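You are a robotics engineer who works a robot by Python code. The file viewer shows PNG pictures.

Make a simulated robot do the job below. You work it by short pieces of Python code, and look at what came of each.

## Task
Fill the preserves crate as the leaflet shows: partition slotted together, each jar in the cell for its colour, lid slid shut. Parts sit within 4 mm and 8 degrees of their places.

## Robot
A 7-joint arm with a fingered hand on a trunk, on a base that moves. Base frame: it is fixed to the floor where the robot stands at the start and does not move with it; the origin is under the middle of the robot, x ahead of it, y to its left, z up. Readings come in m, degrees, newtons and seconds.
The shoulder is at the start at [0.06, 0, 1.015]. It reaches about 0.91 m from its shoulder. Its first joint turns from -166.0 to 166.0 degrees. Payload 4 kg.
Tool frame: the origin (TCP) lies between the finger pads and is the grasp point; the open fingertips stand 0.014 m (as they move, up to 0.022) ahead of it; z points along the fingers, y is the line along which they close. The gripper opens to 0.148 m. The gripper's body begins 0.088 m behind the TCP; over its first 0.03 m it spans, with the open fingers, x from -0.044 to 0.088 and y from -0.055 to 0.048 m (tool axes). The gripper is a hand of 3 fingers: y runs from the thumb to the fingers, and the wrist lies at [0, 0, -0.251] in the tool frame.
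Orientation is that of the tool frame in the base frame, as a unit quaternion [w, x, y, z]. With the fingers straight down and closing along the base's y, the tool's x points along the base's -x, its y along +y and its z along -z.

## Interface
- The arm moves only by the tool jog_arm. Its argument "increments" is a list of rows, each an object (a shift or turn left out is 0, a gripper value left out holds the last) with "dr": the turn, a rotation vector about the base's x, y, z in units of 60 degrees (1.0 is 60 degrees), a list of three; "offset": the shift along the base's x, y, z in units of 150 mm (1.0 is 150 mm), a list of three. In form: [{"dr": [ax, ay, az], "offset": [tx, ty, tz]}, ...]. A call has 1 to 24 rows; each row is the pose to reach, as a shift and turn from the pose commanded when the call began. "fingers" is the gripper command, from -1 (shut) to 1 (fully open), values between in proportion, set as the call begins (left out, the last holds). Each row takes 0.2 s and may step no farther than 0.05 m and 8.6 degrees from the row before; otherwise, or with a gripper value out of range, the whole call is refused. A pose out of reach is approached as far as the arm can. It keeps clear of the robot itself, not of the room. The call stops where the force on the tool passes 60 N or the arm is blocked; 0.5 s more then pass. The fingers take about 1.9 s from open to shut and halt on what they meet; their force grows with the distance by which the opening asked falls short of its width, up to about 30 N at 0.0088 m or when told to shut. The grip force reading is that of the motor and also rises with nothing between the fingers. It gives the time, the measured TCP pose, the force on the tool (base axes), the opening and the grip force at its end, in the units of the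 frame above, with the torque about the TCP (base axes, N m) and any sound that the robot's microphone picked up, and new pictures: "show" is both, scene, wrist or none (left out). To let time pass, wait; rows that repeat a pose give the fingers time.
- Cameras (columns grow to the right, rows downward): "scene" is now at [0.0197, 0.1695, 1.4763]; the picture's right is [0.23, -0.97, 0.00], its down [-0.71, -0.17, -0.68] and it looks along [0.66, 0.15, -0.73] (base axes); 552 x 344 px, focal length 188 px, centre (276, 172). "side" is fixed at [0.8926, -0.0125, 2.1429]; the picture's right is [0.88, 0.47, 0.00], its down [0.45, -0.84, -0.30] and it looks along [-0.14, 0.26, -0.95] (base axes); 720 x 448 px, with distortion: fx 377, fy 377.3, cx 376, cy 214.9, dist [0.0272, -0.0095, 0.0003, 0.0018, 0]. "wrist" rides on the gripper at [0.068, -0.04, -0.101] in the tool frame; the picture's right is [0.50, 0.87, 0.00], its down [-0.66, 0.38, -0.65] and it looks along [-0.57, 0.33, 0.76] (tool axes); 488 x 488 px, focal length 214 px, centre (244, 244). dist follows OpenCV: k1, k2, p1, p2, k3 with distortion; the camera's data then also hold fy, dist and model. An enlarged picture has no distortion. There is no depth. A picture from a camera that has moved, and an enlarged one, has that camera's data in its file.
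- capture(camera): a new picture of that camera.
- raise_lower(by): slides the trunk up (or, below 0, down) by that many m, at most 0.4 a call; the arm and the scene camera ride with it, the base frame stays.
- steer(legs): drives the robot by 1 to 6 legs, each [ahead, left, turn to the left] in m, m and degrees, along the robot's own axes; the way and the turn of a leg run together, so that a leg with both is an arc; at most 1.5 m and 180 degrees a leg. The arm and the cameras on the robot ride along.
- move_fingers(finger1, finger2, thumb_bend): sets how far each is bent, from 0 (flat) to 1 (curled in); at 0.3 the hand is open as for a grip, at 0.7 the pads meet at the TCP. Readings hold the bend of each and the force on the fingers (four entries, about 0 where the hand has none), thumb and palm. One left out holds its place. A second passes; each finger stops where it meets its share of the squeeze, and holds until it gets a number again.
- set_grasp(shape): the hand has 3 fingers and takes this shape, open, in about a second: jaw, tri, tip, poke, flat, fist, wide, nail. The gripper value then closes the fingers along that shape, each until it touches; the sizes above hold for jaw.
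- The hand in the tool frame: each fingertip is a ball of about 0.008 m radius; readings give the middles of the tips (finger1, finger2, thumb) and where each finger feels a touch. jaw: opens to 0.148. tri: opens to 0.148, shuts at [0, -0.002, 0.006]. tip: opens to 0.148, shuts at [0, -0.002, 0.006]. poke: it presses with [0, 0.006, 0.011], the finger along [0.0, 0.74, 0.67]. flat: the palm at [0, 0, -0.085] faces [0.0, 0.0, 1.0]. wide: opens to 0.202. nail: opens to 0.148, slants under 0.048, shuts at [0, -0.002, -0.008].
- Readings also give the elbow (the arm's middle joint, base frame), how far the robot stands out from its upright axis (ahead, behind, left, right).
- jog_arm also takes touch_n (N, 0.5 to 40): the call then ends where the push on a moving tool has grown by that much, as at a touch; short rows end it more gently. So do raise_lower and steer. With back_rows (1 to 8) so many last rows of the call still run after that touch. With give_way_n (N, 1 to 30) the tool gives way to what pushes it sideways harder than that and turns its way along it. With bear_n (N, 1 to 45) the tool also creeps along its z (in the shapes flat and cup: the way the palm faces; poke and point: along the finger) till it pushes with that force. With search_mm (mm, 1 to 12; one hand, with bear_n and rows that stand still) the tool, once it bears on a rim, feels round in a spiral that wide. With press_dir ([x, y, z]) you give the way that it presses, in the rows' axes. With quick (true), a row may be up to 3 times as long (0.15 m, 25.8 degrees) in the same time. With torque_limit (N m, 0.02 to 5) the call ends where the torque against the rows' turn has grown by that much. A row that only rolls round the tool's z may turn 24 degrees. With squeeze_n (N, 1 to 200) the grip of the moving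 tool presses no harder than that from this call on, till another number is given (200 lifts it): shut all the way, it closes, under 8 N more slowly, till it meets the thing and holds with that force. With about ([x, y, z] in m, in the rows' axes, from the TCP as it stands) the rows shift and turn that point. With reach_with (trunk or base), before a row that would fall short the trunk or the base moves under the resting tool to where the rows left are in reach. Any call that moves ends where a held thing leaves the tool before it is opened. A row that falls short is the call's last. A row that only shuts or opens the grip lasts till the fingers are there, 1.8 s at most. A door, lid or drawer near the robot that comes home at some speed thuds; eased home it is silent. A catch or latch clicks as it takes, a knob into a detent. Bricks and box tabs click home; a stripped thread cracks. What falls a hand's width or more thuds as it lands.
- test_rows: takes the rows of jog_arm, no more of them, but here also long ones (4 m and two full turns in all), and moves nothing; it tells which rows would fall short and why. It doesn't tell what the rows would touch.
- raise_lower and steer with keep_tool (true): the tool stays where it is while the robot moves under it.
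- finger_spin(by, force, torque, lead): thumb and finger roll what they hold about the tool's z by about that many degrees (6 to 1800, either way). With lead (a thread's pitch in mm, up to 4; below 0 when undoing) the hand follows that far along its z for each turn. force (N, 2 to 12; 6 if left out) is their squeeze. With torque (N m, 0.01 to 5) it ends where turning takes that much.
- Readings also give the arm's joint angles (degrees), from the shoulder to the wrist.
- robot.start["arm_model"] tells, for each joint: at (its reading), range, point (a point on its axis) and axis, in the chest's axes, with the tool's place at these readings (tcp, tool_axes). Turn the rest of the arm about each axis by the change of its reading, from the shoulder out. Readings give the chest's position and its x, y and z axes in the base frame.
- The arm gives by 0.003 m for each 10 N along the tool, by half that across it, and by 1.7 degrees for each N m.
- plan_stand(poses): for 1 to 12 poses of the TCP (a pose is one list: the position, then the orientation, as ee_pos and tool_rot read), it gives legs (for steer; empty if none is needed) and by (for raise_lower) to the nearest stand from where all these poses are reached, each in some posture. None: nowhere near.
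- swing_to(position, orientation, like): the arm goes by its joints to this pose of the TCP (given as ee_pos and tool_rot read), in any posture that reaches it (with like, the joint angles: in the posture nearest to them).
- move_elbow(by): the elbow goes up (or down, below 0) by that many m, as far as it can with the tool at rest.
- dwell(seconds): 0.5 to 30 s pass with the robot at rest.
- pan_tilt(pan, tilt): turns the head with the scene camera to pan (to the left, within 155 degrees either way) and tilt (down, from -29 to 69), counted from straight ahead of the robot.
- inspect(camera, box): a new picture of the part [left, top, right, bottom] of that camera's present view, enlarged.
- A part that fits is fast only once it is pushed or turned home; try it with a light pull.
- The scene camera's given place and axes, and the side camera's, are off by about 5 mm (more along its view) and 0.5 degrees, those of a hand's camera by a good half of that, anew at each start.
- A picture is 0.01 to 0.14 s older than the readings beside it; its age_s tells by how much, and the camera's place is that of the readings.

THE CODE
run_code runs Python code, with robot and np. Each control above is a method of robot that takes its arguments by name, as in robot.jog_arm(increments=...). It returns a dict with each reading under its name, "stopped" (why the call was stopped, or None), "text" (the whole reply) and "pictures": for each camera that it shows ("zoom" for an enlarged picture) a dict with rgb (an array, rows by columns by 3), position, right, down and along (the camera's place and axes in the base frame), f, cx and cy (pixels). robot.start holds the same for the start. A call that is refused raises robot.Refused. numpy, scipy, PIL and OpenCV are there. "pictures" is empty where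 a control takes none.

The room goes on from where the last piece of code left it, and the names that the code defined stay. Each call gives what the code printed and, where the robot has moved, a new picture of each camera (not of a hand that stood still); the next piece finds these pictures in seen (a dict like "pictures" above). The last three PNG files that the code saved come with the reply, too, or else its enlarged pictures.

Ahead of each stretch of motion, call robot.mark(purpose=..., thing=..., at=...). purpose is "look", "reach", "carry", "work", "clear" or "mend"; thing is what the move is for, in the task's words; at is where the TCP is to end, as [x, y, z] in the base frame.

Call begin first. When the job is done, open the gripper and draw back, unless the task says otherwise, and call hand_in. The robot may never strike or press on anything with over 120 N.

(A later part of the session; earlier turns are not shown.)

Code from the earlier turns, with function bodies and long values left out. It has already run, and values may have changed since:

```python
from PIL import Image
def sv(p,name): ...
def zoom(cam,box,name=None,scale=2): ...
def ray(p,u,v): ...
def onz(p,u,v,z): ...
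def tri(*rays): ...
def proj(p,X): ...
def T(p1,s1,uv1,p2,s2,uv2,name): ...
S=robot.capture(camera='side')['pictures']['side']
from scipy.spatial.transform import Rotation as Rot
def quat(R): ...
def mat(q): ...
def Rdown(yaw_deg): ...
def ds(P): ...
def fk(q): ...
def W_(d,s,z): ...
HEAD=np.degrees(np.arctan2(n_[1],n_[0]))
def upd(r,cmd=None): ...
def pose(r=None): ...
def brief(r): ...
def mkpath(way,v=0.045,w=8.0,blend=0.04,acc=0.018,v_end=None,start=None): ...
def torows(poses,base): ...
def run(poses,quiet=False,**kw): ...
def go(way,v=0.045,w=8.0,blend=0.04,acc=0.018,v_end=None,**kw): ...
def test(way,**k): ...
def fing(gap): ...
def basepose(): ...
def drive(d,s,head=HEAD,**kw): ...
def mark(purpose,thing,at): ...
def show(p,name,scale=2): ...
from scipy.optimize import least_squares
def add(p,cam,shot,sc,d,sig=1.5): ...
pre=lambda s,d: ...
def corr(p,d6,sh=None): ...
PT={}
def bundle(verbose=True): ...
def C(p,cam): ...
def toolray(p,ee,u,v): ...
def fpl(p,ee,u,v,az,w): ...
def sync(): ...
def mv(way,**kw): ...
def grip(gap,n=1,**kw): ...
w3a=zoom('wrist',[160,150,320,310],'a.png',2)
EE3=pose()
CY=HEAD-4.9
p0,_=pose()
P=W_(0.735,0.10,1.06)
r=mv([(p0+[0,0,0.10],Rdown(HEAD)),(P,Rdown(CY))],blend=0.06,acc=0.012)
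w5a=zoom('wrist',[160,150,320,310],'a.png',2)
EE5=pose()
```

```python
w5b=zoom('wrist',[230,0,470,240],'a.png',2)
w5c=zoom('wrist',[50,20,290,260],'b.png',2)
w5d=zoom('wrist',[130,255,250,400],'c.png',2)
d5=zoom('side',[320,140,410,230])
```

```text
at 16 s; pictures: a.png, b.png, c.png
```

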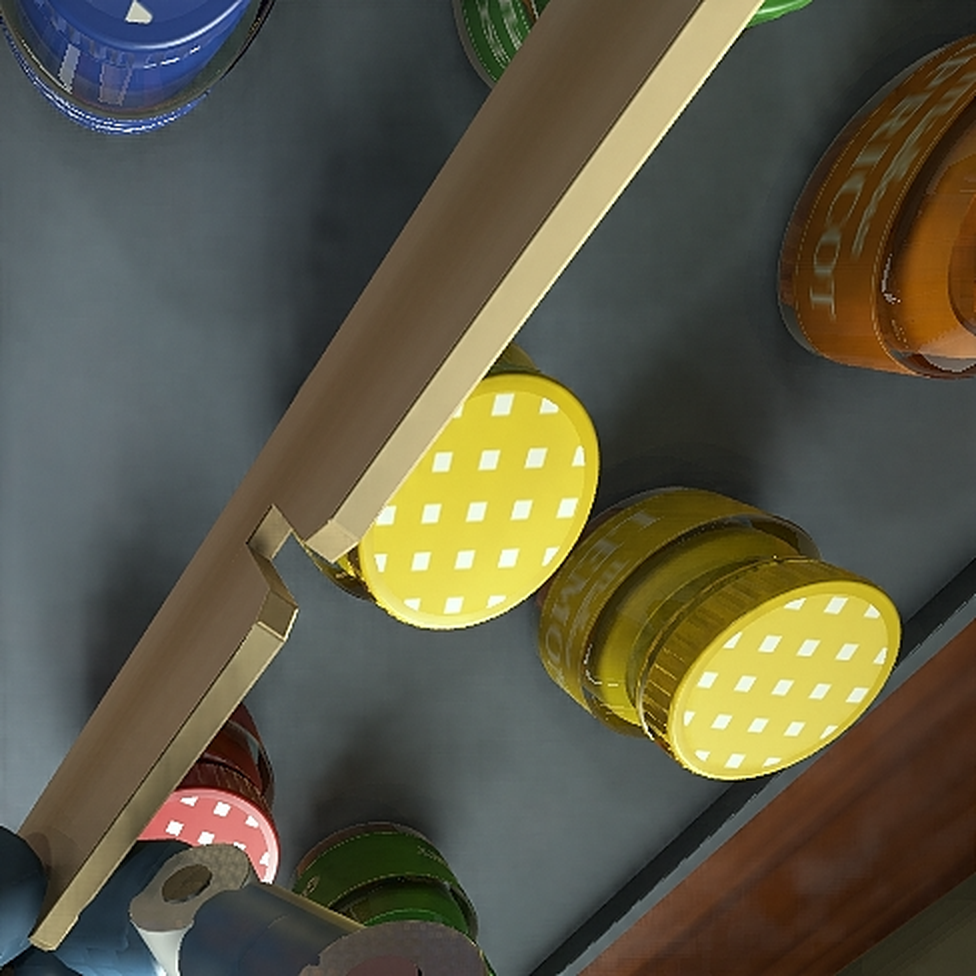

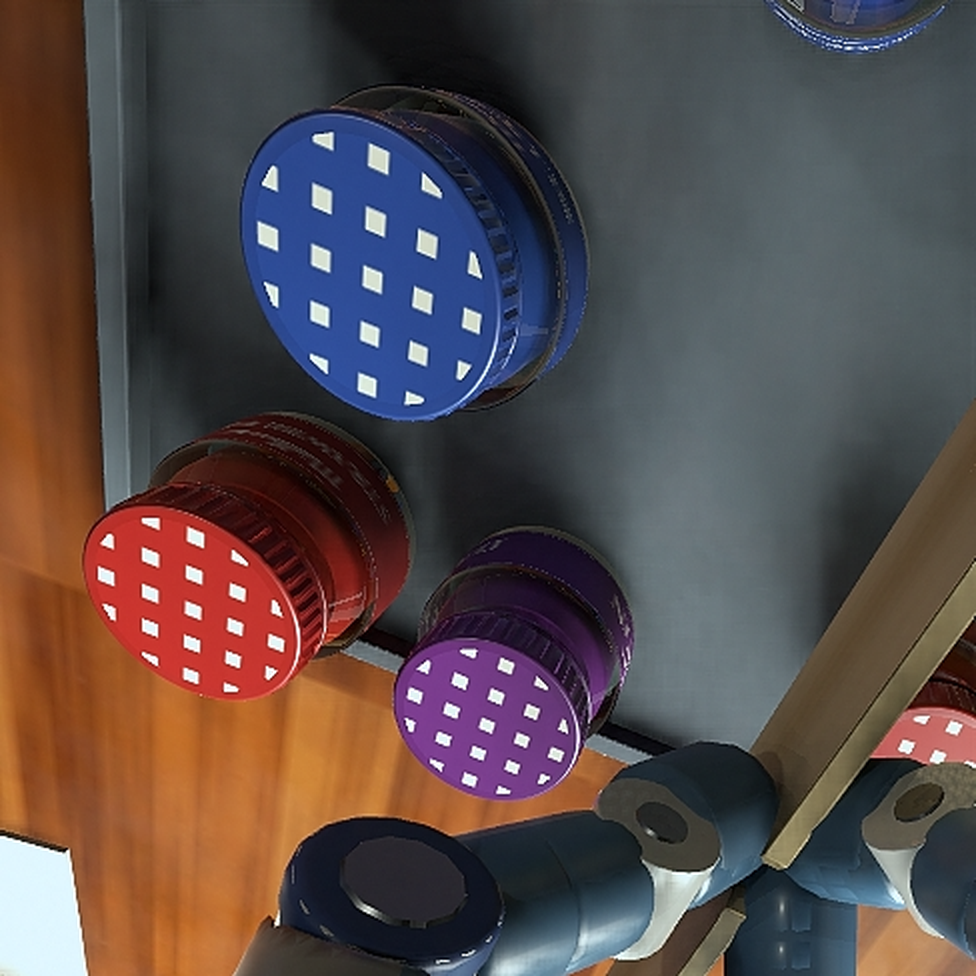

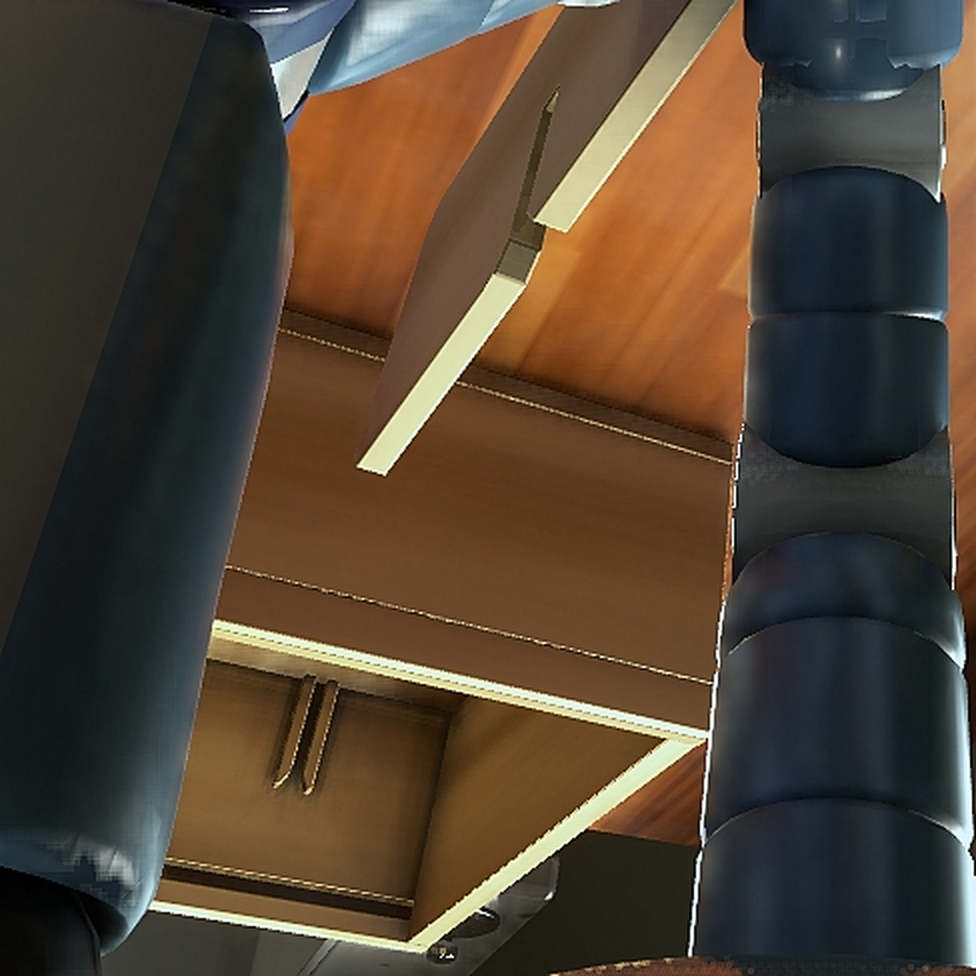

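```python
add(w5c,'wrist',5,2,dict(blueB=(372,279),redA=(192,609),purpleB=(490,726)),2)
add(w5b,'wrist',5,2,dict(yellowA=(476,511),yellowB=(783,688)),2)
add(w5d,'wrist',5,2,dict(cBR=(425,953)),3)
s=bundle()
LU=dict(a0=0.114,a1=0.0656,b0=0.0544,b1=0.0056,c0=-0.0056,c1=-0.0544,d0=-0.0656,d1=-0.114)
def fitstrip(ee,pts,lines,H=None,th=0.004,x0=None,verbose=True,fixtilt=False):
    """pts: (pic,cam,u,v,model xyz); lines: (pic,cam,u,v,(y,z) with z='H' for bottom)"""
    def f(x):
        R=Rot.from_rotvec(x[3:6]).as_matrix(); h=H or x[6]; res=[]
        Wd=lambda m: ee[0]+ee[1]@(x[:3]+R@np.array(m))
        for p,cam,u,v,m in pts: res+=list(proj(C(p,cam),Wd(m))-[u,v])
        for p,cam,u,v,(y,z) in lines:
            z=h if z=='H' else z; q=C(p,cam); a=proj(q,Wd([-.03,y,z])); b=proj(q,Wd([.03,y,z])); t=(b-a)/np.linalg.norm(b-a)
            res.append(t[0]*(v-a[1])-t[1]*(u-a[0]))
        res.append((x[6]-0.042)*10)
        if fixtilt: res.append(x[3]*1000)
        return np.array(res)
    s=least_squares(f,x0 if x0 is not None else [0,-.003,-.005,0,0,0,.042],x_scale=[.001]*3+[.01]*3+[.001])
    if verbose: print('strip t',s.x[:3]*1000,'rot deg',np.degrees(s.x[3:6]),'H',s.x[6],'rms px',np.sqrt(np.mean(s.fun**2)))
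    return s.x
def PP(p,cam,sc,d): return [(p,cam,u/sc,v/sc,[LU[k],0,0]) for k,(u,v) in d.items()]
def LL(p,cam,sc,l,yz=(-0.002,'H')): return [(p,cam,u/sc,v/sc,yz) for u,v in l]
x=fitstrip(EE3,PP(w3a,'wrist',2,dict(b1=(484,469),c0=(424,550),c1=(234,818),d0=(197,869))),LL(w3a,'wrist',2,[(619,0),(487,215),(330,480),(127,810)]),fixtilt=True,x0=[0,-.003,-.005,0,0,0,.042])
x=fitstrip(EE5,PP(w5b,'wrist',2,dict(a1=(345,532),b0=(272,631)))+PP(w5a,'wrist',2,dict(b1=(493,499),c0=(433,574)))+PP(w5d,'wrist',2,dict(c1=(549,225),d0=(511,279),d1=(371,470))),LL(w5b,'wrist',2,[(546,0),(310,372),(22,830)])+LL(w5d,'wrist',2,[(530,70),(440,205)]),H=x[6])
print(ds(PT['cBR']))
show(d5,'a.png',1.7)
```

```text
rms 0.388558976316554
wrist [1.5006 1.023  1.6187] [-0.1504 -0.1263 -0.1753] sd [0.7 0.8 1.3] [0.1  0.12 0.11]
scene [3.5889 5.5091 1.1195] [ 0.1595 -0.0968  0.2591] sd [1.7 1.9 1.7] [0.14 0.13 0.12]
side [ 0.7533  2.0823 -3.4804] [0.2053 0.0195 0.2477] sd [2.9 3.  3.1] [0.14 0.13 0.1 ]
('scene', 0) [-0.1 -0.2 -0.1] [-0.01 -0.    0.01]
('scene', 1) [-0.  0. -0.] [-0.    0.01 -0.02]
('scene', 2) [-0.   0.1  0. ] [0.02 0.   0.01]
('wrist', 1) [0.1 0.1 0.2] [ 0.   -0.02  0.  ]
('wrist', 2) [ 0.1  0.8 -0.3] [0.01 0.01 0.05]
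('wrist', 3) [ 0.1 -0.6  0.5] [-0.03 -0.02 -0.  ]
('wrist', 5) [-0.1  0.  -0.3] [ 0.02  0.01 -0.04]
  out ('wrist', 2, 'tip2_1') [ 0.1 -2.3]
strip t [  3.158   -5.2878 -10.54  ] rot deg [-0.      2.7086 -0.7314] H 0.040942520584221695 rms px 0.6089737013606825
strip t [-2.96   -2.6369 -5.6759] rot deg [-1.2152 -0.2695  0.3774] H 0.042 rms px 0.779630734356107
[0.8412 0.71   0.9994]
at 16 s; pictures: a.png
```

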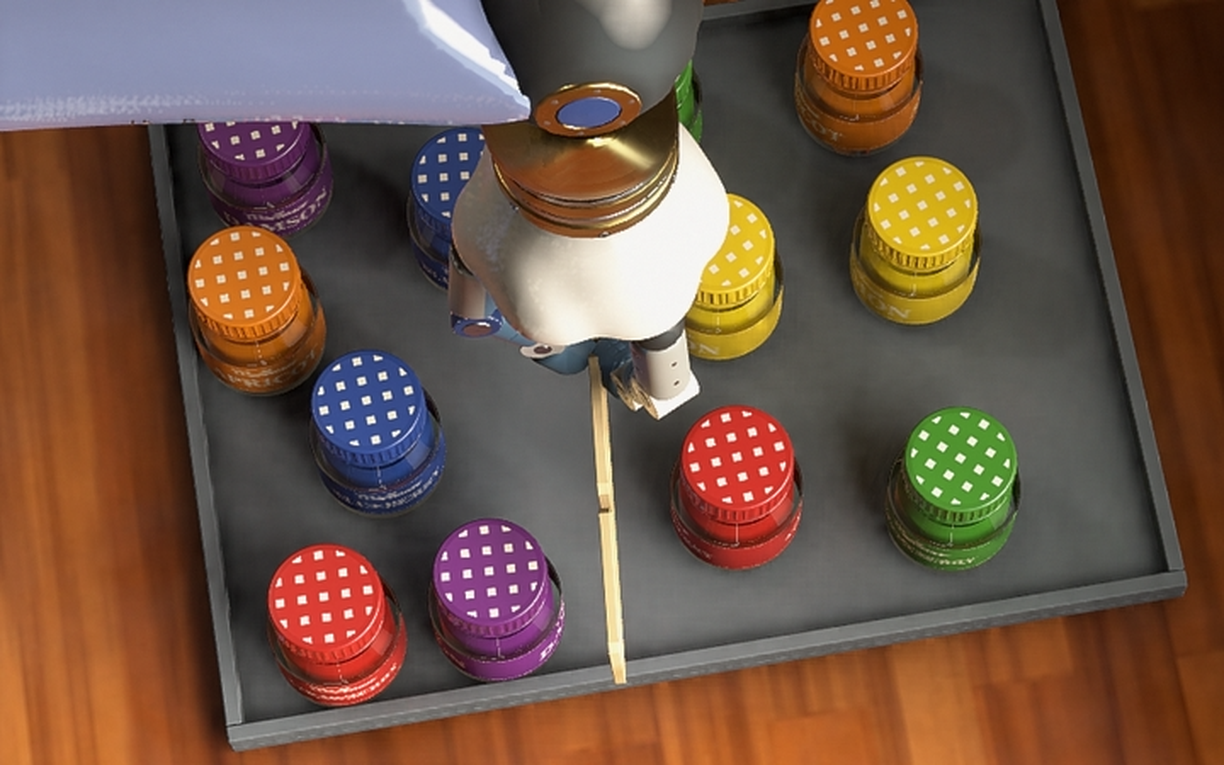

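```python
SX=x
r=drive(0.095,0.575)
EE6=pose()
w6=robot.capture(camera='wrist')['pictures']['wrist']
d6=zoom('side',[340,280,455,400],'a.png',1.7)
```

```text
t 19.2 stop None | p [0.9564 0.0004 1.0604] ds [0.7602 0.5802 1.0604] yaw 31.95 zax [-0.0019 -0.0035 -1.    ] | F [-0.6, 1.0, -0.4] T [-0.01, 0.03, 0.01] gap 0.0031 grip 20.0 
   q [-2.4, 50.9, -6.6, 50.5, 5.2, 79.0, 2.4] elbow ds [0.4367 0.5644 1.3396] base [0.4185, -0.3984, 36.9] chestz 1.1542
   base ds [0.0907 0.5706 0.    ] chest ds [0.0915 0.5731 1.1542]
at 19 s; pictures: scene, wrist, side, a.png
```

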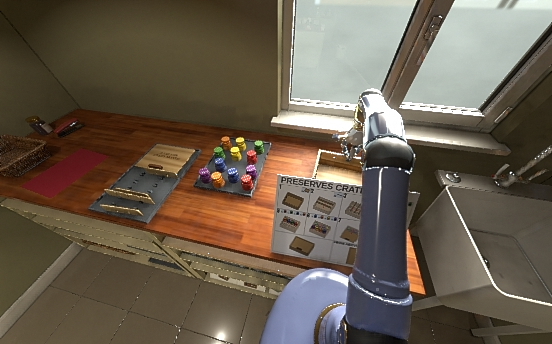

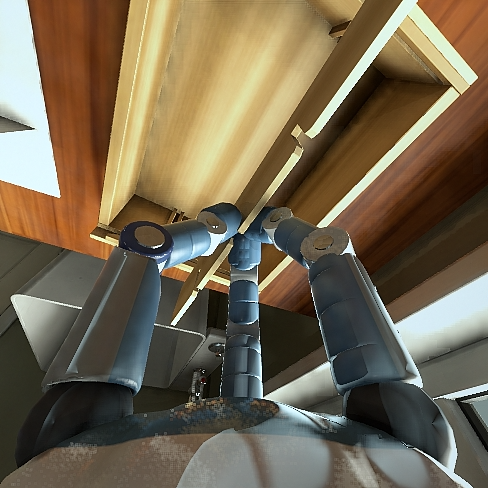

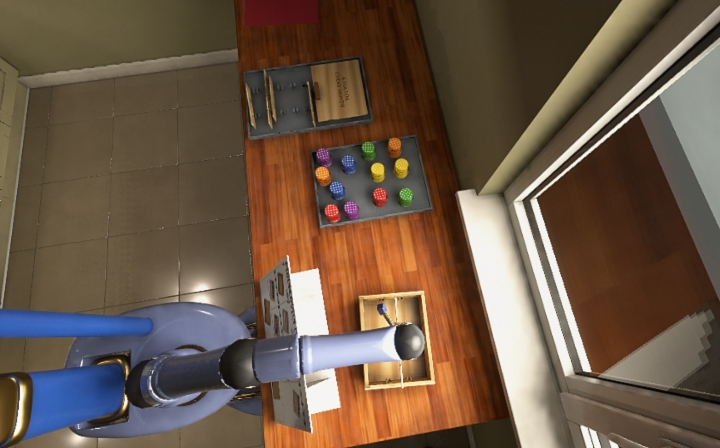

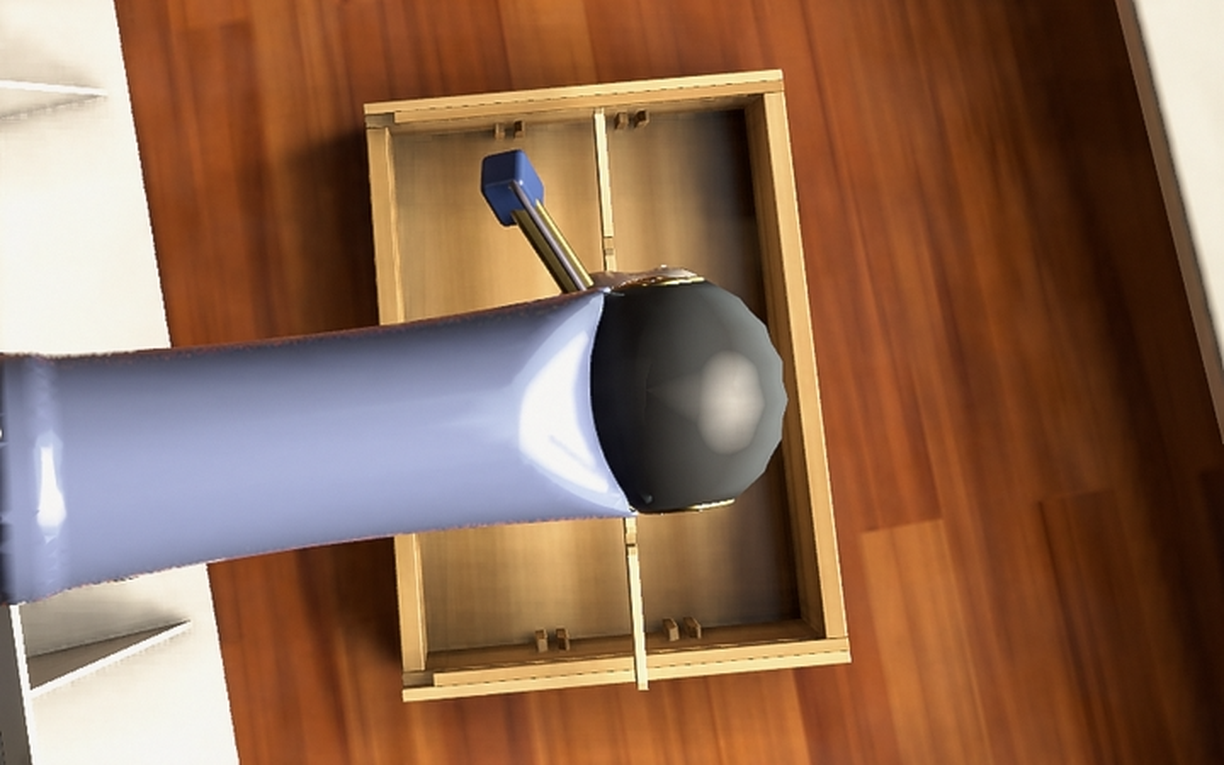

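```python
w6a=zoom('wrist',[318,0,488,170],'a.png',2)
w6b=zoom('wrist',[80,170,200,290],'b.png',2)
d6a=zoom('side',[355,282,430,322]); d6b=zoom('side',[360,360,440,400])
im=np.vstack([d6a['rgb'][:400],d6b['rgb'][50:]]); Image.fromarray(im).resize((1440,1600),Image.LANCZOS).save('c.png')
```

```text
at 19 s; pictures: a.png, b.png, c.png
```

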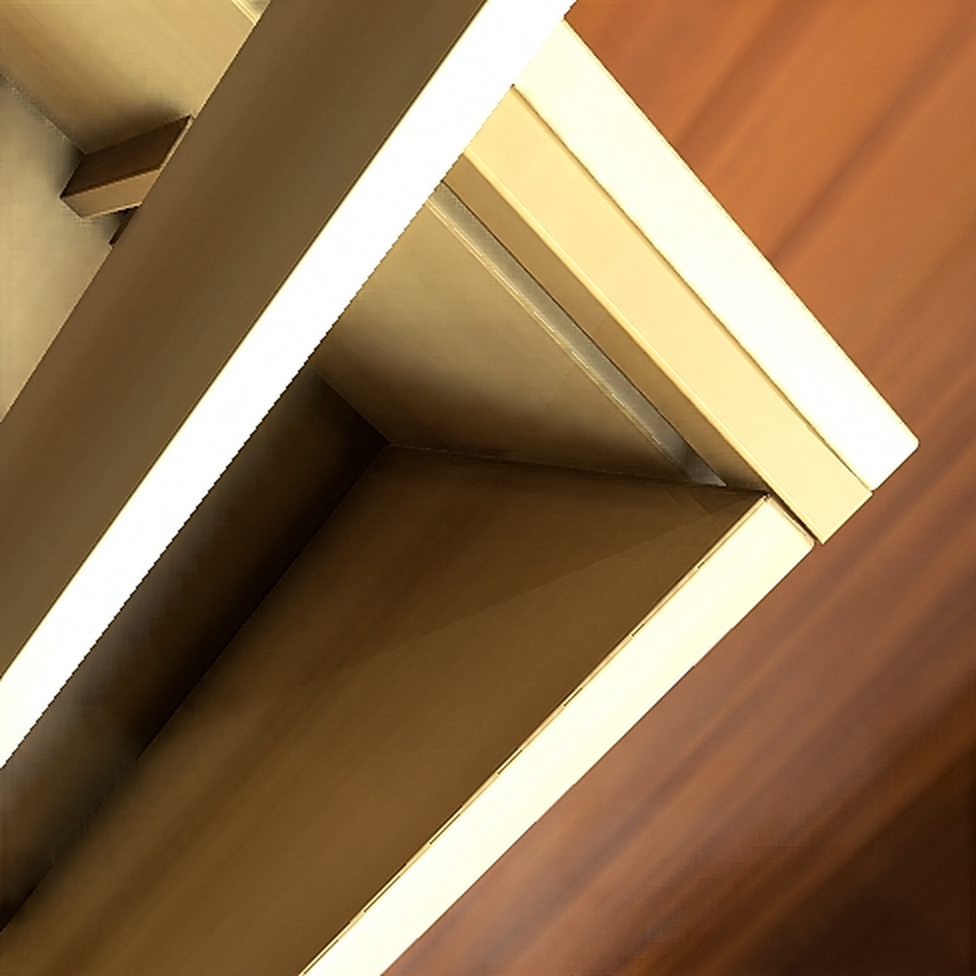

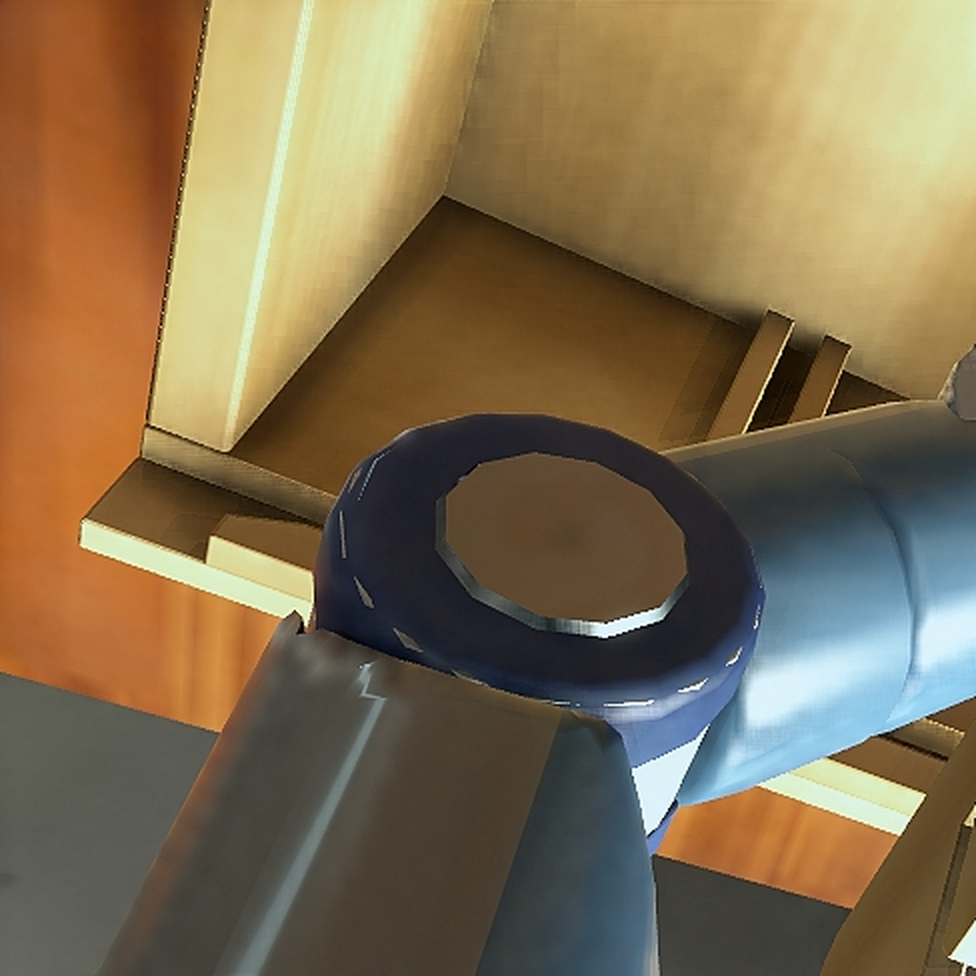

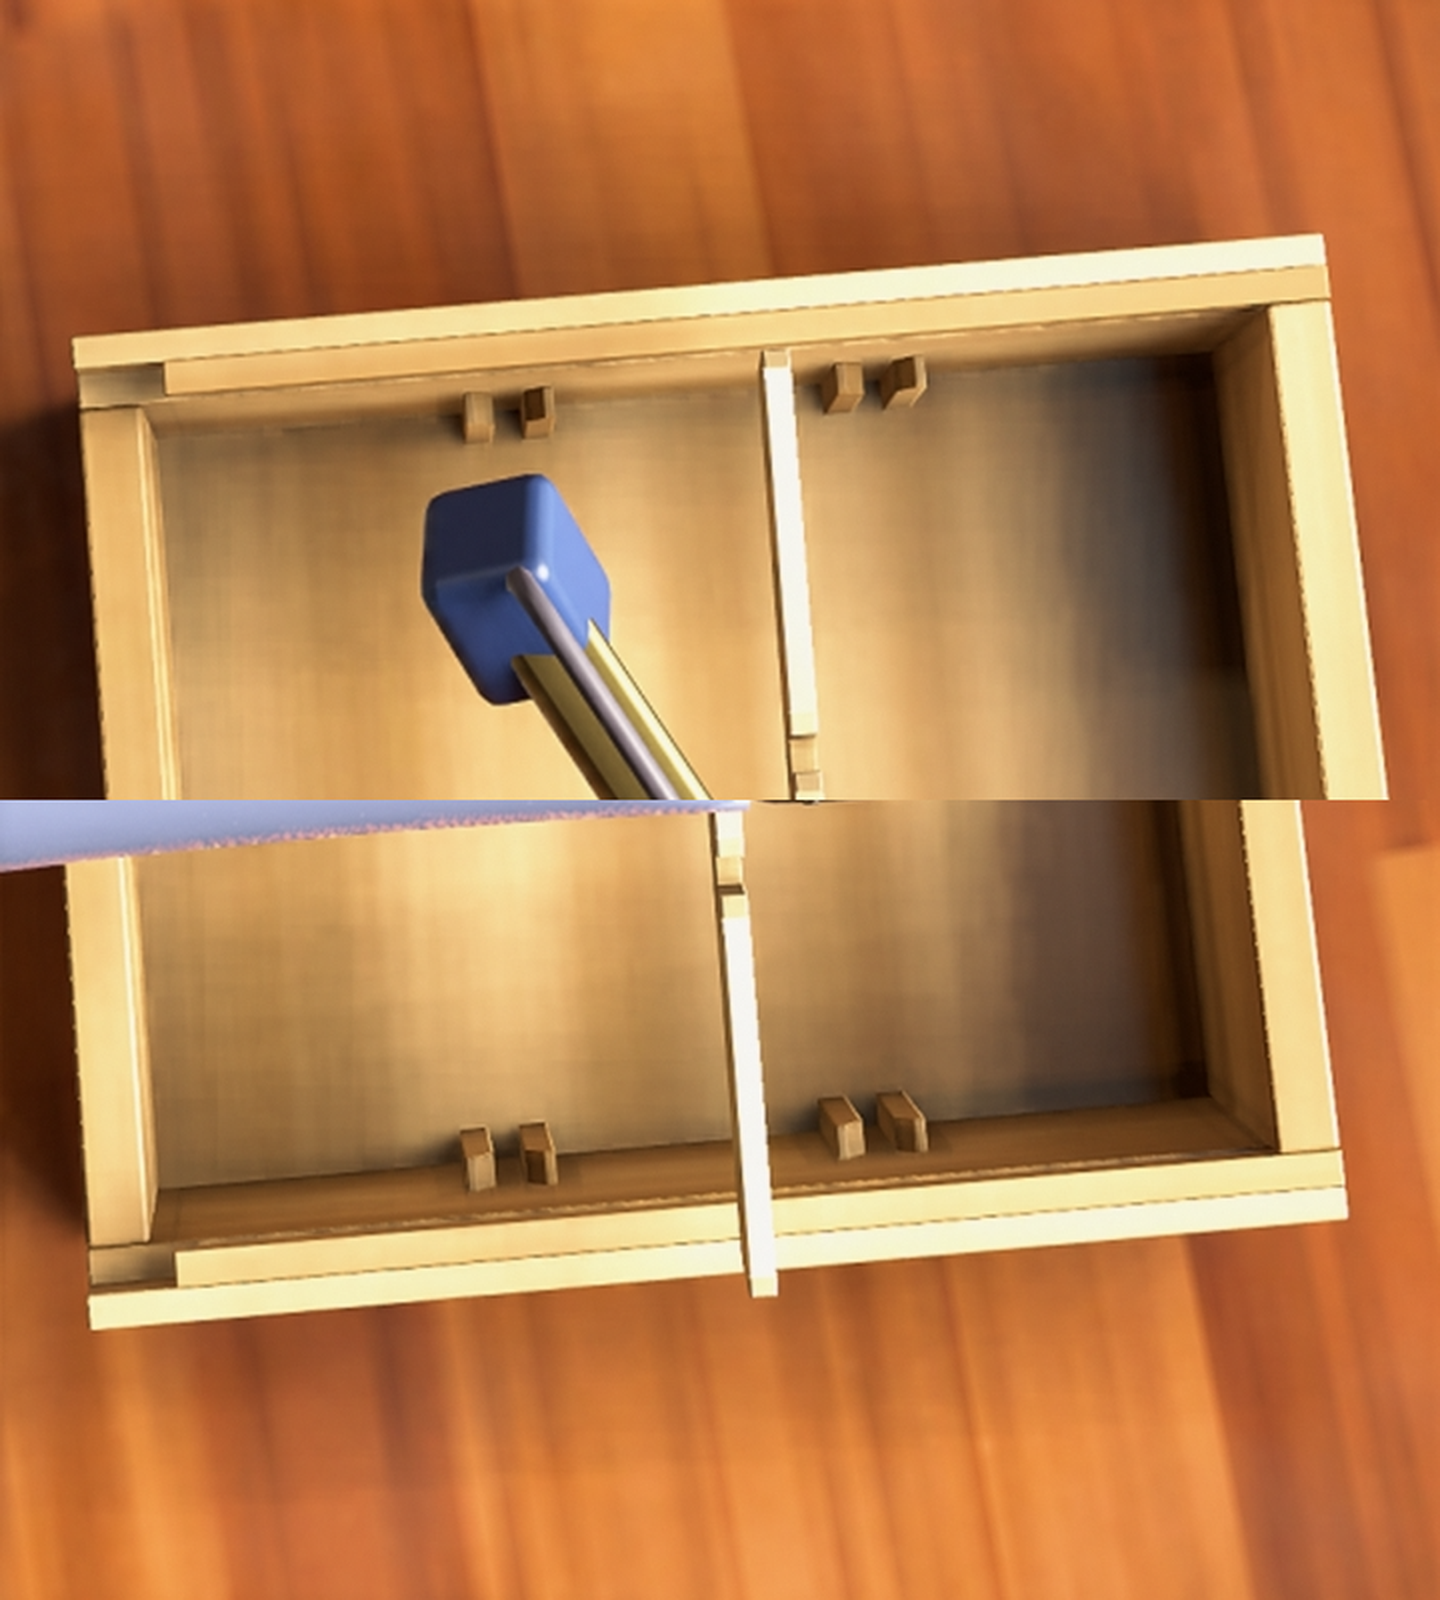

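```python
def moved(p,ee_from,ee_to):
    q=dict(p); R=ee_to[1]@ee_from[1].T
    q['position']=ee_to[0]+R@(np.array(p['position'])-ee_from[0])
    for k in ('right','down','along'): q[k]=R@np.array(p[k])
    return q
def movedcam(p,pf,pt):
    q=dict(p)
    for k in ('position','right','down','along'): q[k]=pt[k]
    return q
add(d6a,'side',None,2,dict(cFL=(72,338),cBL=(1323,234),iBLt=(1269,305),iBLf=(1212,352),iFLf=(157,436),h6a1=(803,713),h6b0=(808,790)),2)
add(d6b,'side',None,2,dict(cFR=(91,630),cBR=(1347,518),iBRt=(1280,452),iBRf=(1211,397),iFRf=(158,490),railR=(176,552),h6d1=(763,578),h6d0=(736,217),h6c1=(730,138),r1=(458,429),r2=(485,426),r3=(518,424),r4=(545,421)),2)
add(w6a,'wrist',6,2,dict(cBL=(919,442),iBLt=(768,493),iBLf=(390,444)),2.5)
add(w6b,'wrist',6,2,dict(cFR=(80,546),iFRf=(444,196),railR=(210,535),r1=(769,309),r2=(795,320),r3=(826,336),r4=(852,347)),2.5)
add(movedcam(w5b,None,w6),'wrist',6,2,dict(h6a1=(345,532),h6b0=(272,631)),2.5)
add(movedcam(w5d,None,w6),'wrist',6,2,dict(h6c1=(549,225),h6d0=(511,279),h6d1=(371,470)),2.5)
add(w5d,'wrist',5,2,dict(iBRf=(452,714),iBRt=(409,941)),4)
s=bundle()
for k in ['cFL','cFR','cBL','cBR','iBLt','iBRt','iBLf','iBRf','iFRf','railR','r1','r2','r3','r4']: print(k,ds(PT[k]))
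for k in ['a1','b0','c1','d0','d1']: print(k,EE6[1].T@(PT['h6'+k]-EE6[0])*1000,(SX[:3]+Rot.from_rotvec(SX[3:6]).as_matrix()@[LU[k],0,0])*1000)
```

```text
rms 0.38419472860409437
wrist [1.7346 1.2498 1.9274] [-0.0343 -0.1554 -0.1674] sd [0.6 0.8 1.2] [0.09 0.1  0.1 ]
scene [3.5126 5.4974 1.9373] [ 0.1267 -0.0939  0.3111] sd [1.6 1.9 1.6] [0.14 0.12 0.11]
side [-0.6456  1.3588 -3.9027] [0.1582 0.0715 0.2905] sd [2.5 2.7 2.1] [0.12 0.11 0.07]
('scene', 0) [-0.1 -0.2 -0.2] [-0.01  0.01  0.01]
('scene', 1) [-0.  0.  0.] [-0.    0.   -0.02]
('scene', 2) [-0.   0.1  0.1] [ 0.03 -0.    0.01]
('wrist', 1) [-0.1  0.2  0.2] [ 0.05 -0.01 -0.  ]
('wrist', 2) [ 0.1  0.7 -0.4] [-0.   -0.02  0.04]
('wrist', 3) [ 0.  -0.7  0.5] [-0.04 -0.02 -0.01]
('wrist', 5) [-0.3 -0.1 -0.7] [ 0.01  0.02 -0.09]
('wrist', 6) [0.2 0.1 0.3] [0.03 0.08 0.05]
  out ('wrist', 2, 'tip2_1') [-0.  -2.3]
cFL [0.667  0.4407 0.9963]
cFR [0.6454 0.6951 0.9973]
cBL [0.8621 0.4571 0.9961]
cBR [0.84   0.7115 0.9972]
iBLt [0.8517 0.4665 0.9963]
iBRt [0.8316 0.7007 0.9967]
iBLf [0.8517 0.4664 0.9134]
iBRf [0.8314 0.701  0.9145]
iFRf [0.6558 0.6861 0.9145]
railR [0.66   0.6863 0.9975]
r1 [0.7067 0.6851 0.9144]
r2 [0.7112 0.6854 0.9144]
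r3 [0.7166 0.6859 0.9149]
r4 [0.7211 0.6862 0.9149]
a1 [63.3532 -1.3228 -5.1975] [62.6378 -2.2016 -5.372 ]
b0 [52.3567 -1.6884 -6.0249] [51.4382 -2.276  -5.4239]
c1 [-56.7522  -2.5982  -5.7399] [-57.3582  -2.9979  -5.928 ]
d0 [-67.619   -2.6767  -6.0071] [-68.5579  -3.0722  -5.9799]
d1 [-116.5135   -3.1297   -5.9049] [-116.9563   -3.3934   -6.2041]
at 19 s; pictures: none, as the robot has not moved
```

```python
CC=np.mean([PT[k] for k in ('cFL','cFR','cBL','cBR')],axis=0); CC[2]=0
bv=(PT['cFR']-PT['cFL']+PT['cBR']-PT['cBL']); av=(PT['cBL']-PT['cFL']+PT['cBR']-PT['cFR'])
CY=np.degrees((np.arctan2(bv[1],bv[0])+np.pi/2+np.arctan2(av[1],av[0]))/2); print(CY,ds(CC))
a_=np.array([np.cos(np.radians(CY)),np.sin(np.radians(CY)),0]); b_=np.array([a_[1],-a_[0],0])
def K(a,b,z): return CC+a*a_+b*b_+np.array([0,0,z])
def ab(P): P=np.array(P); return np.array([(P-CC)@a_,(P-CC)@b_,P[2]])
for k in ['iBLt','iBRt','iBLf','iBRf','iFRf','railR','r1','r2','r3','r4']: print(k,ab(PT[k]))
zt=EE6[0][2]+0.0057
eL=onz(C(d6a,'side'),776/2,351/2,zt-0.002); eR=onz(C(d6b,'side'),765/2,596/2,zt-0.002)
print('ends',EE6[1].T@(eL-EE6[0]),EE6[1].T@(eR-EE6[0]),np.linalg.norm(eL-eR))
SX=np.array([-0.0025,-0.0021,-0.0057,np.radians(-1.0),np.radians(-0.2),np.radians(0.5)])
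def toolfor(top_centre,yaw,X):
    Rs=Rdown(yaw); R=Rs@Rot.from_rotvec(X[3:6]).as_matrix().T
    return np.array(top_centre)-R@X[:3],R
g1=toolfor(K(0.030,0,0.9967+0.004+0.042),CY,SX); g2=toolfor(K(0.030,0,0.914+0.042),CY,SX)
sync(); test([g1,g2])
```

```text
32.516424546220705 [0.7536 0.5761 0.    ]
iBLt [ 0.0884 -0.1175  0.9963]
iBRt [0.0883 0.1176 0.9967]
iBLf [ 0.0884 -0.1176  0.9134]
iBRf [0.0881 0.1179 0.9145]
iFRf [-0.0881  0.1179  0.9145]
railR [-0.084   0.1177  0.9975]
r1 [-0.0375  0.1126  0.9144]
r2 [-0.033   0.1125  0.9144]
r3 [-0.0275  0.1126  0.9149]
r4 [-0.023   0.1125  0.9149]
ends [ 0.1145 -0.0008 -0.0039] [-0.1192 -0.0029 -0.0035] 0.23373426216706603
5 every row is in reach
fingertips at the last pose, as now bent (base frame): [[0.975, 0.025, 0.946], [0.981, 0.016, 0.947], [0.966, 0.014, 0.945]]
at 19 s; pictures: scene, wrist, side
```

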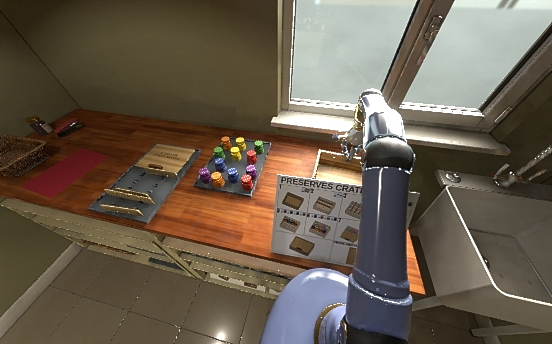

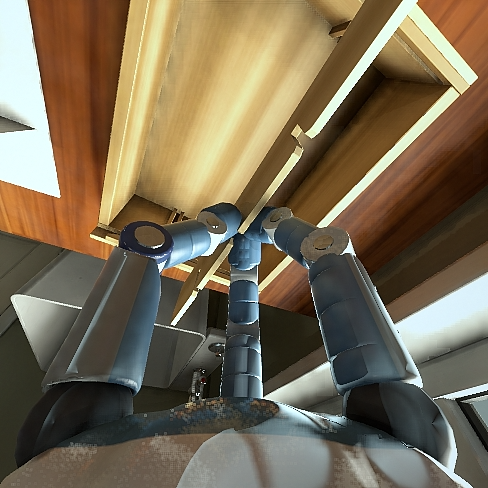

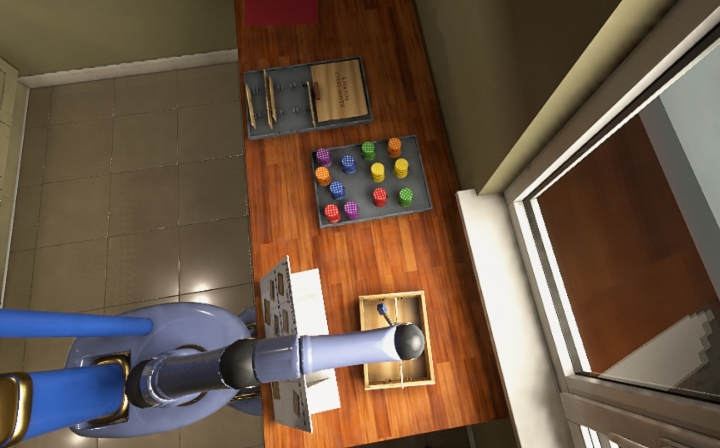

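```python
r=mv([g1],v=0.02,acc=0.01,v_end=0.005)
def stack(p1,p2,name):
    im=np.vstack([p1['rgb'],p2['rgb']]); Image.fromarray(im).resize((1080,1350),Image.LANCZOS).save(name)
def sidebox(P,w=40):
    u,v=proj(C(S,'side'),P); h=w*448/720
    return [float(u-w/2),float(v-h/2),float(u+w/2),float(v+h/2)]
def ends(a,name='a.png',z=0.99,w=48):
    e1=zoom('side',[int(round(x)) for x in sidebox(K(a,-0.112,z),w)]); e2=zoom('side',[int(round(x)) for x in sidebox(K(a,0.112,z),w)]); stack(e1,e2,name); return e1,e2
e1,e2=ends(0.03)
EE7=pose(); print(ab(EE7[0]+EE7[1]@SX[:3]))
w7=zoom('wrist',[318,0,488,170],'b.png',2); w7b=zoom('wrist',[140,230,240,330],'c.png',2)
```

```text
t 20.5 stop None | p [0.9731 0.0191 1.0384] ds [0.7848 0.5755 1.0384] yaw 32.77 zax [-0.0153 -0.003  -0.9999] | F [-0.6, 0.3, 0.4] T [0.01, -0.01, 0.02] gap 0.0031 grip 19.8 
   q [-1.6, 60.8, -6.0, 35.5, 5.6, 84.6, 2.4] elbow ds [0.4642 0.5688 1.2884] base [0.4182, -0.3981, 36.9] chestz 1.1543
[ 0.029  -0.0007  1.0441]
at 21 s; pictures: scene, wrist, side, a.png, b.png, c.png
```

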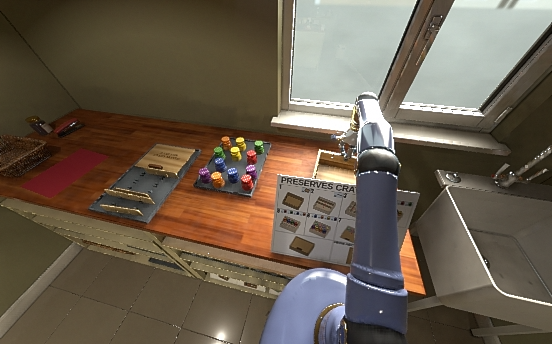

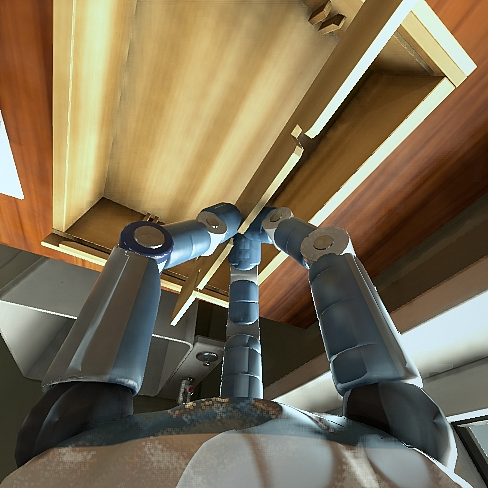

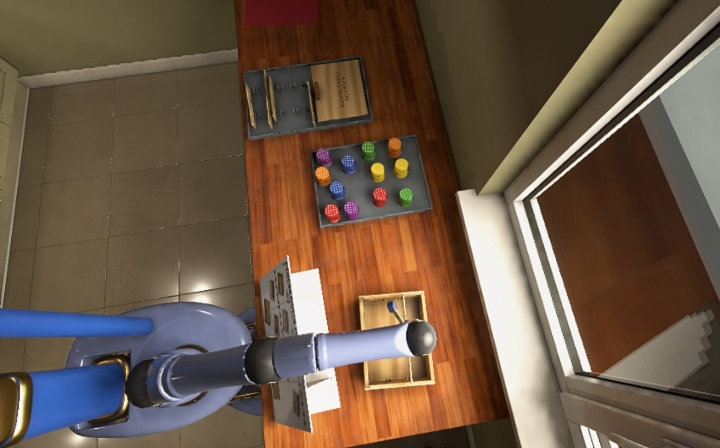

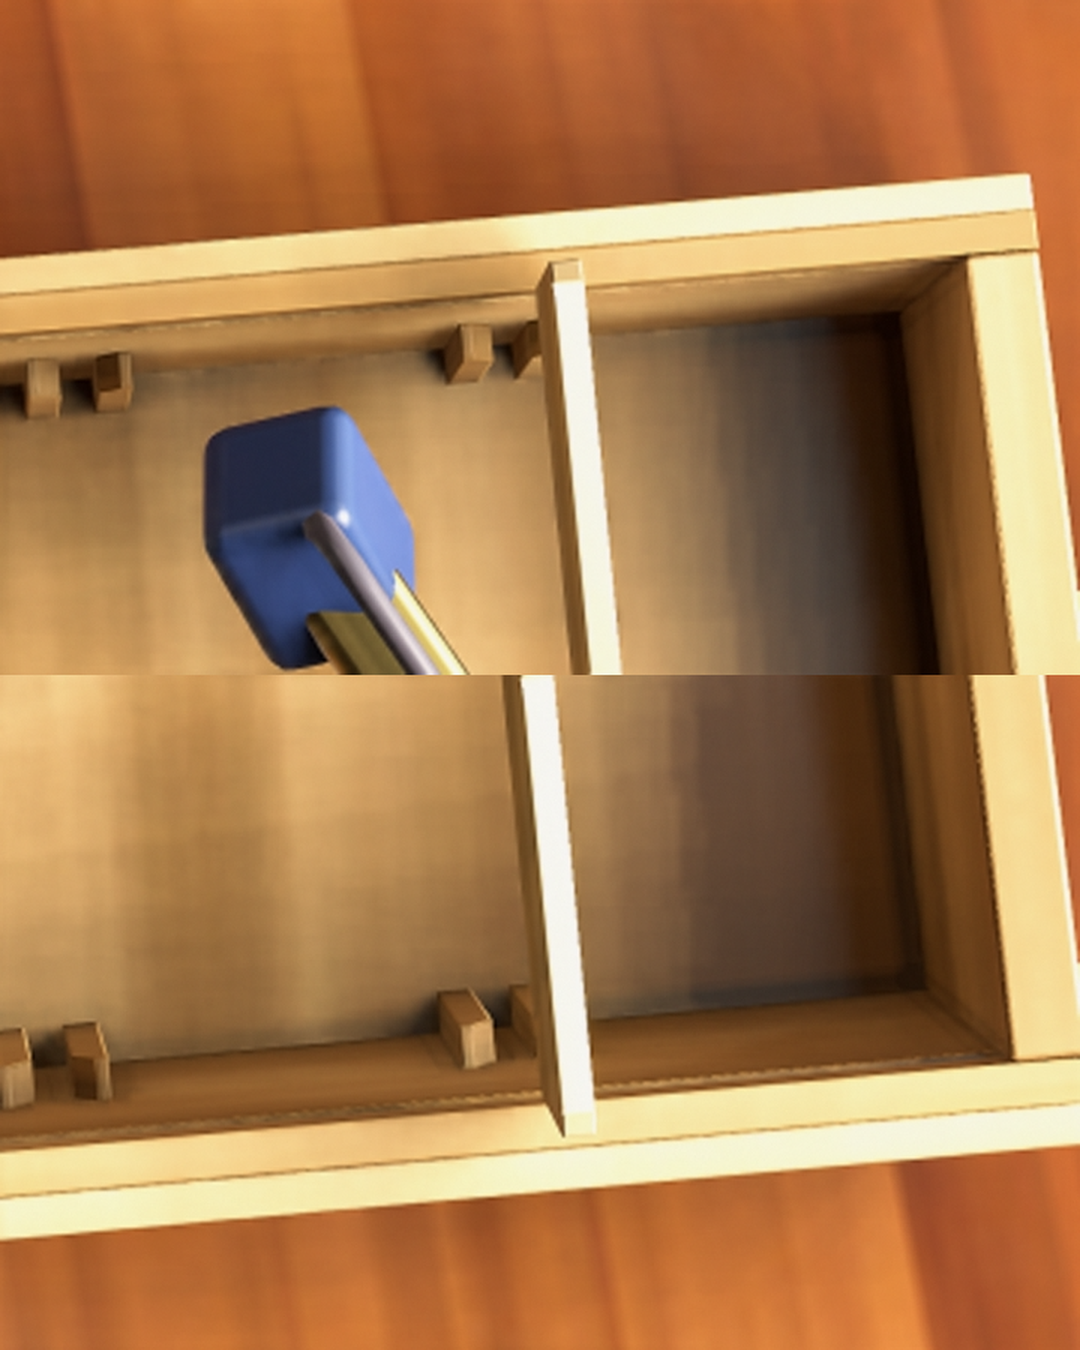

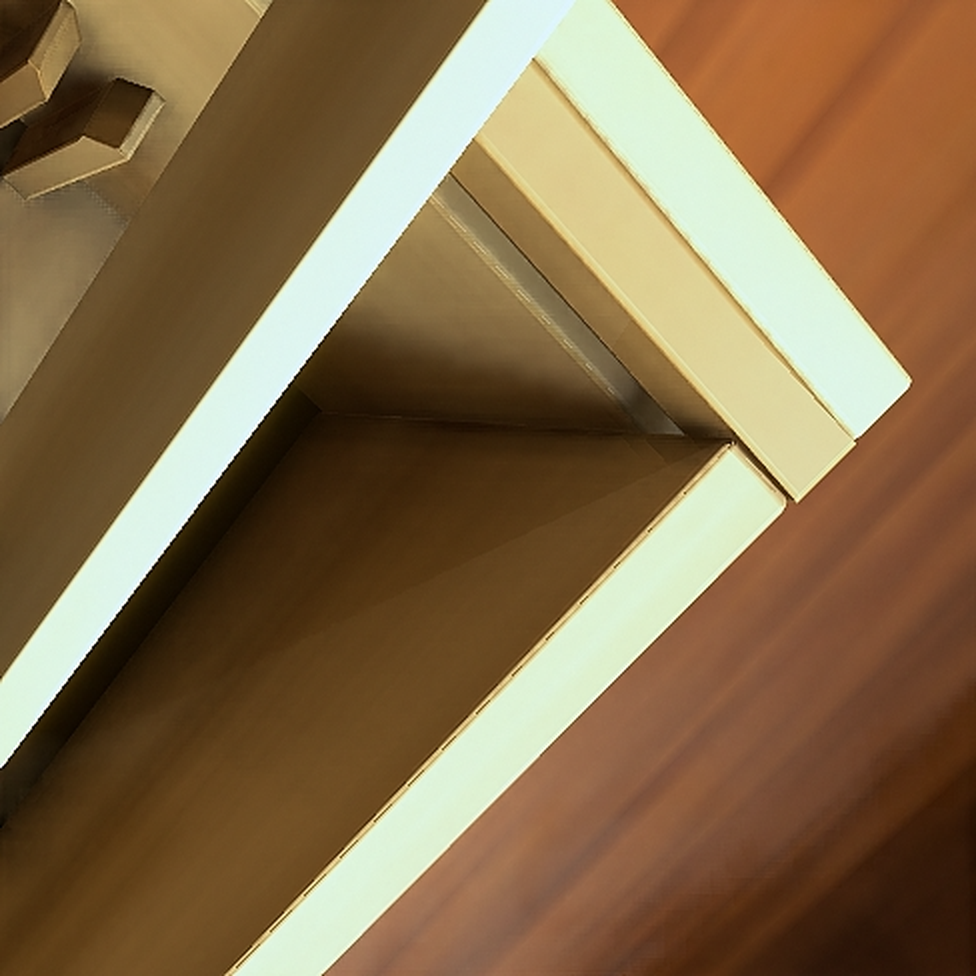

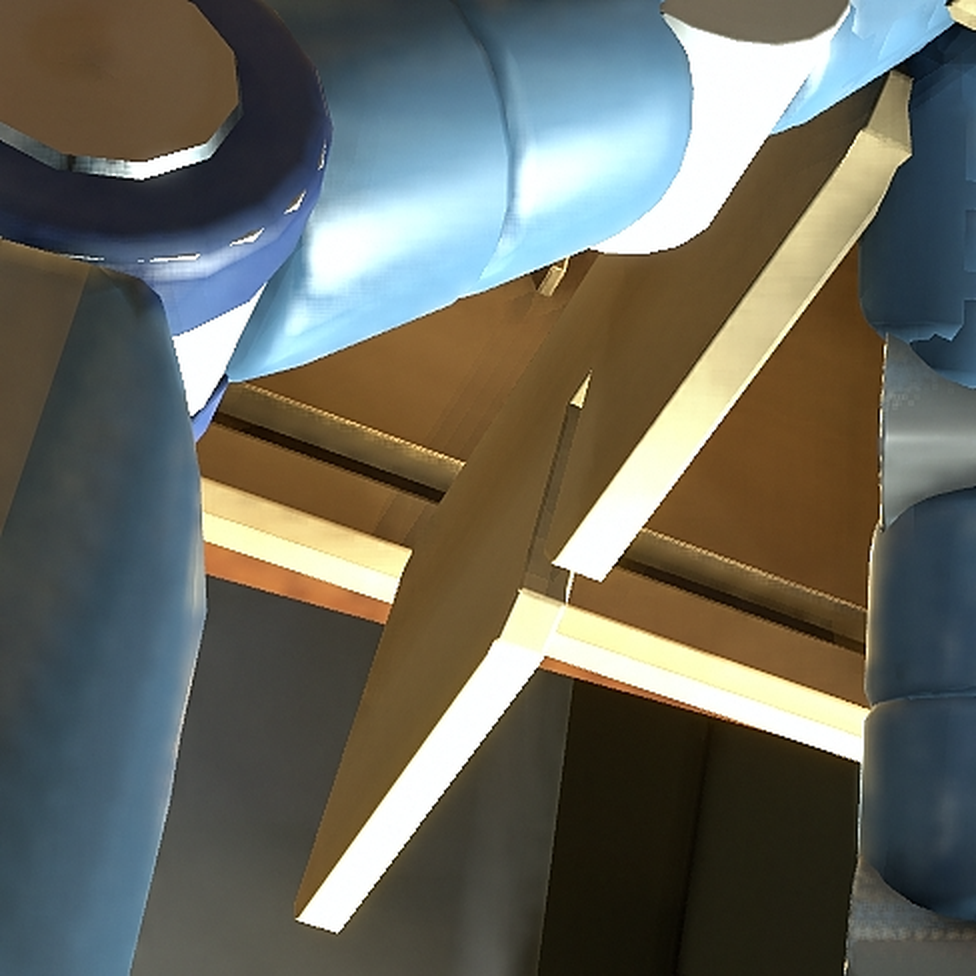

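```python
def endpos(e1,e2,uv1,uv2,z):
    A=ab(onz(C(e1,'side'),uv1[0]/1.5,uv1[1]/1.5,z)); B=ab(onz(C(e2,'side'),uv2[0]/1.5,(uv2[1]-675)/1.5,z))
    print('L',A*1000,'R',B*1000,'mid',(A+B)[:2]*500,'yaw err deg',np.degrees((B[0]-A[0])/(B[1]-A[1])),'len',np.linalg.norm(A-B)); return A,B
endpos(e1,e2,(566,261),(580,1134),1.042)
endpos(e1,e2,(968,256),(1014,1060),0.9967)
endpos(e1,e2,(537,285),(545,1098),1.004)
endpos(e1,e2,(497,379),(487,988),0.9144)
```

```text
L [  31.3737 -117.3055 1042.    ] R [  29.9604  116.2181 1042.    ] mid [30.6671 -0.5437] yaw err deg -0.34674970958132295 len 0.2335278419735512
L [  88.2419 -117.7156  996.7   ] R [ 88.1442 117.6593 996.7   ] mid [88.193  -0.0282] yaw err deg -0.023770072342339618 len 0.2353749844349112
L [  30.1997 -117.9545 1004.    ] R [  29.013   116.4036 1004.    ] mid [29.6064 -0.7755] yaw err deg -0.2901154549178683 len 0.2343610135110159
L [  29.869  -113.2652  914.4   ] R [ 29.3147 112.8179 914.4   ] mid [29.5919 -0.2237] yaw err deg -0.14048220947889528 len 0.22608374186424998
at 21 s; pictures: none, as the robot has not moved
```

```python
def Rz(d): return Rot.from_euler('z',d,degrees=True).as_matrix()
p,R=pose(); R2=Rz(0.3)@R; p2=p-0.001*a_+0.0007*b_
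r=mv([(p2+[0,0,-0.003],R2),(p2+[0,0,-0.038],R2)],v=0.008,acc=0.003,blend=0.002,touch_n=5)
e1,e2=ends(0.03,z=0.97); EE8=pose(); print(ab(EE8[0]+EE8[1]@SX[:3]))
```

```text
t 22.8 stop None | p [0.9718 0.0186 0.9979] ds [0.7835 0.5751 0.9979] yaw 33.13 zax [-0.0153 -0.0031 -0.9999] | F [0.3, -0.5, 0.3] T [0.01, 0.01, 0.02] gap 0.0033 grip 19.5 
   q [-1.8, 60.7, -5.8, 42.7, 5.5, 77.6, 1.6] elbow ds [0.465  0.5685 1.2863] base [0.4183, -0.3981, 36.9] chestz 1.1542
[ 0.0277 -0.0009  1.0036]
at 23 s; pictures: scene, wrist, side, a.png
```

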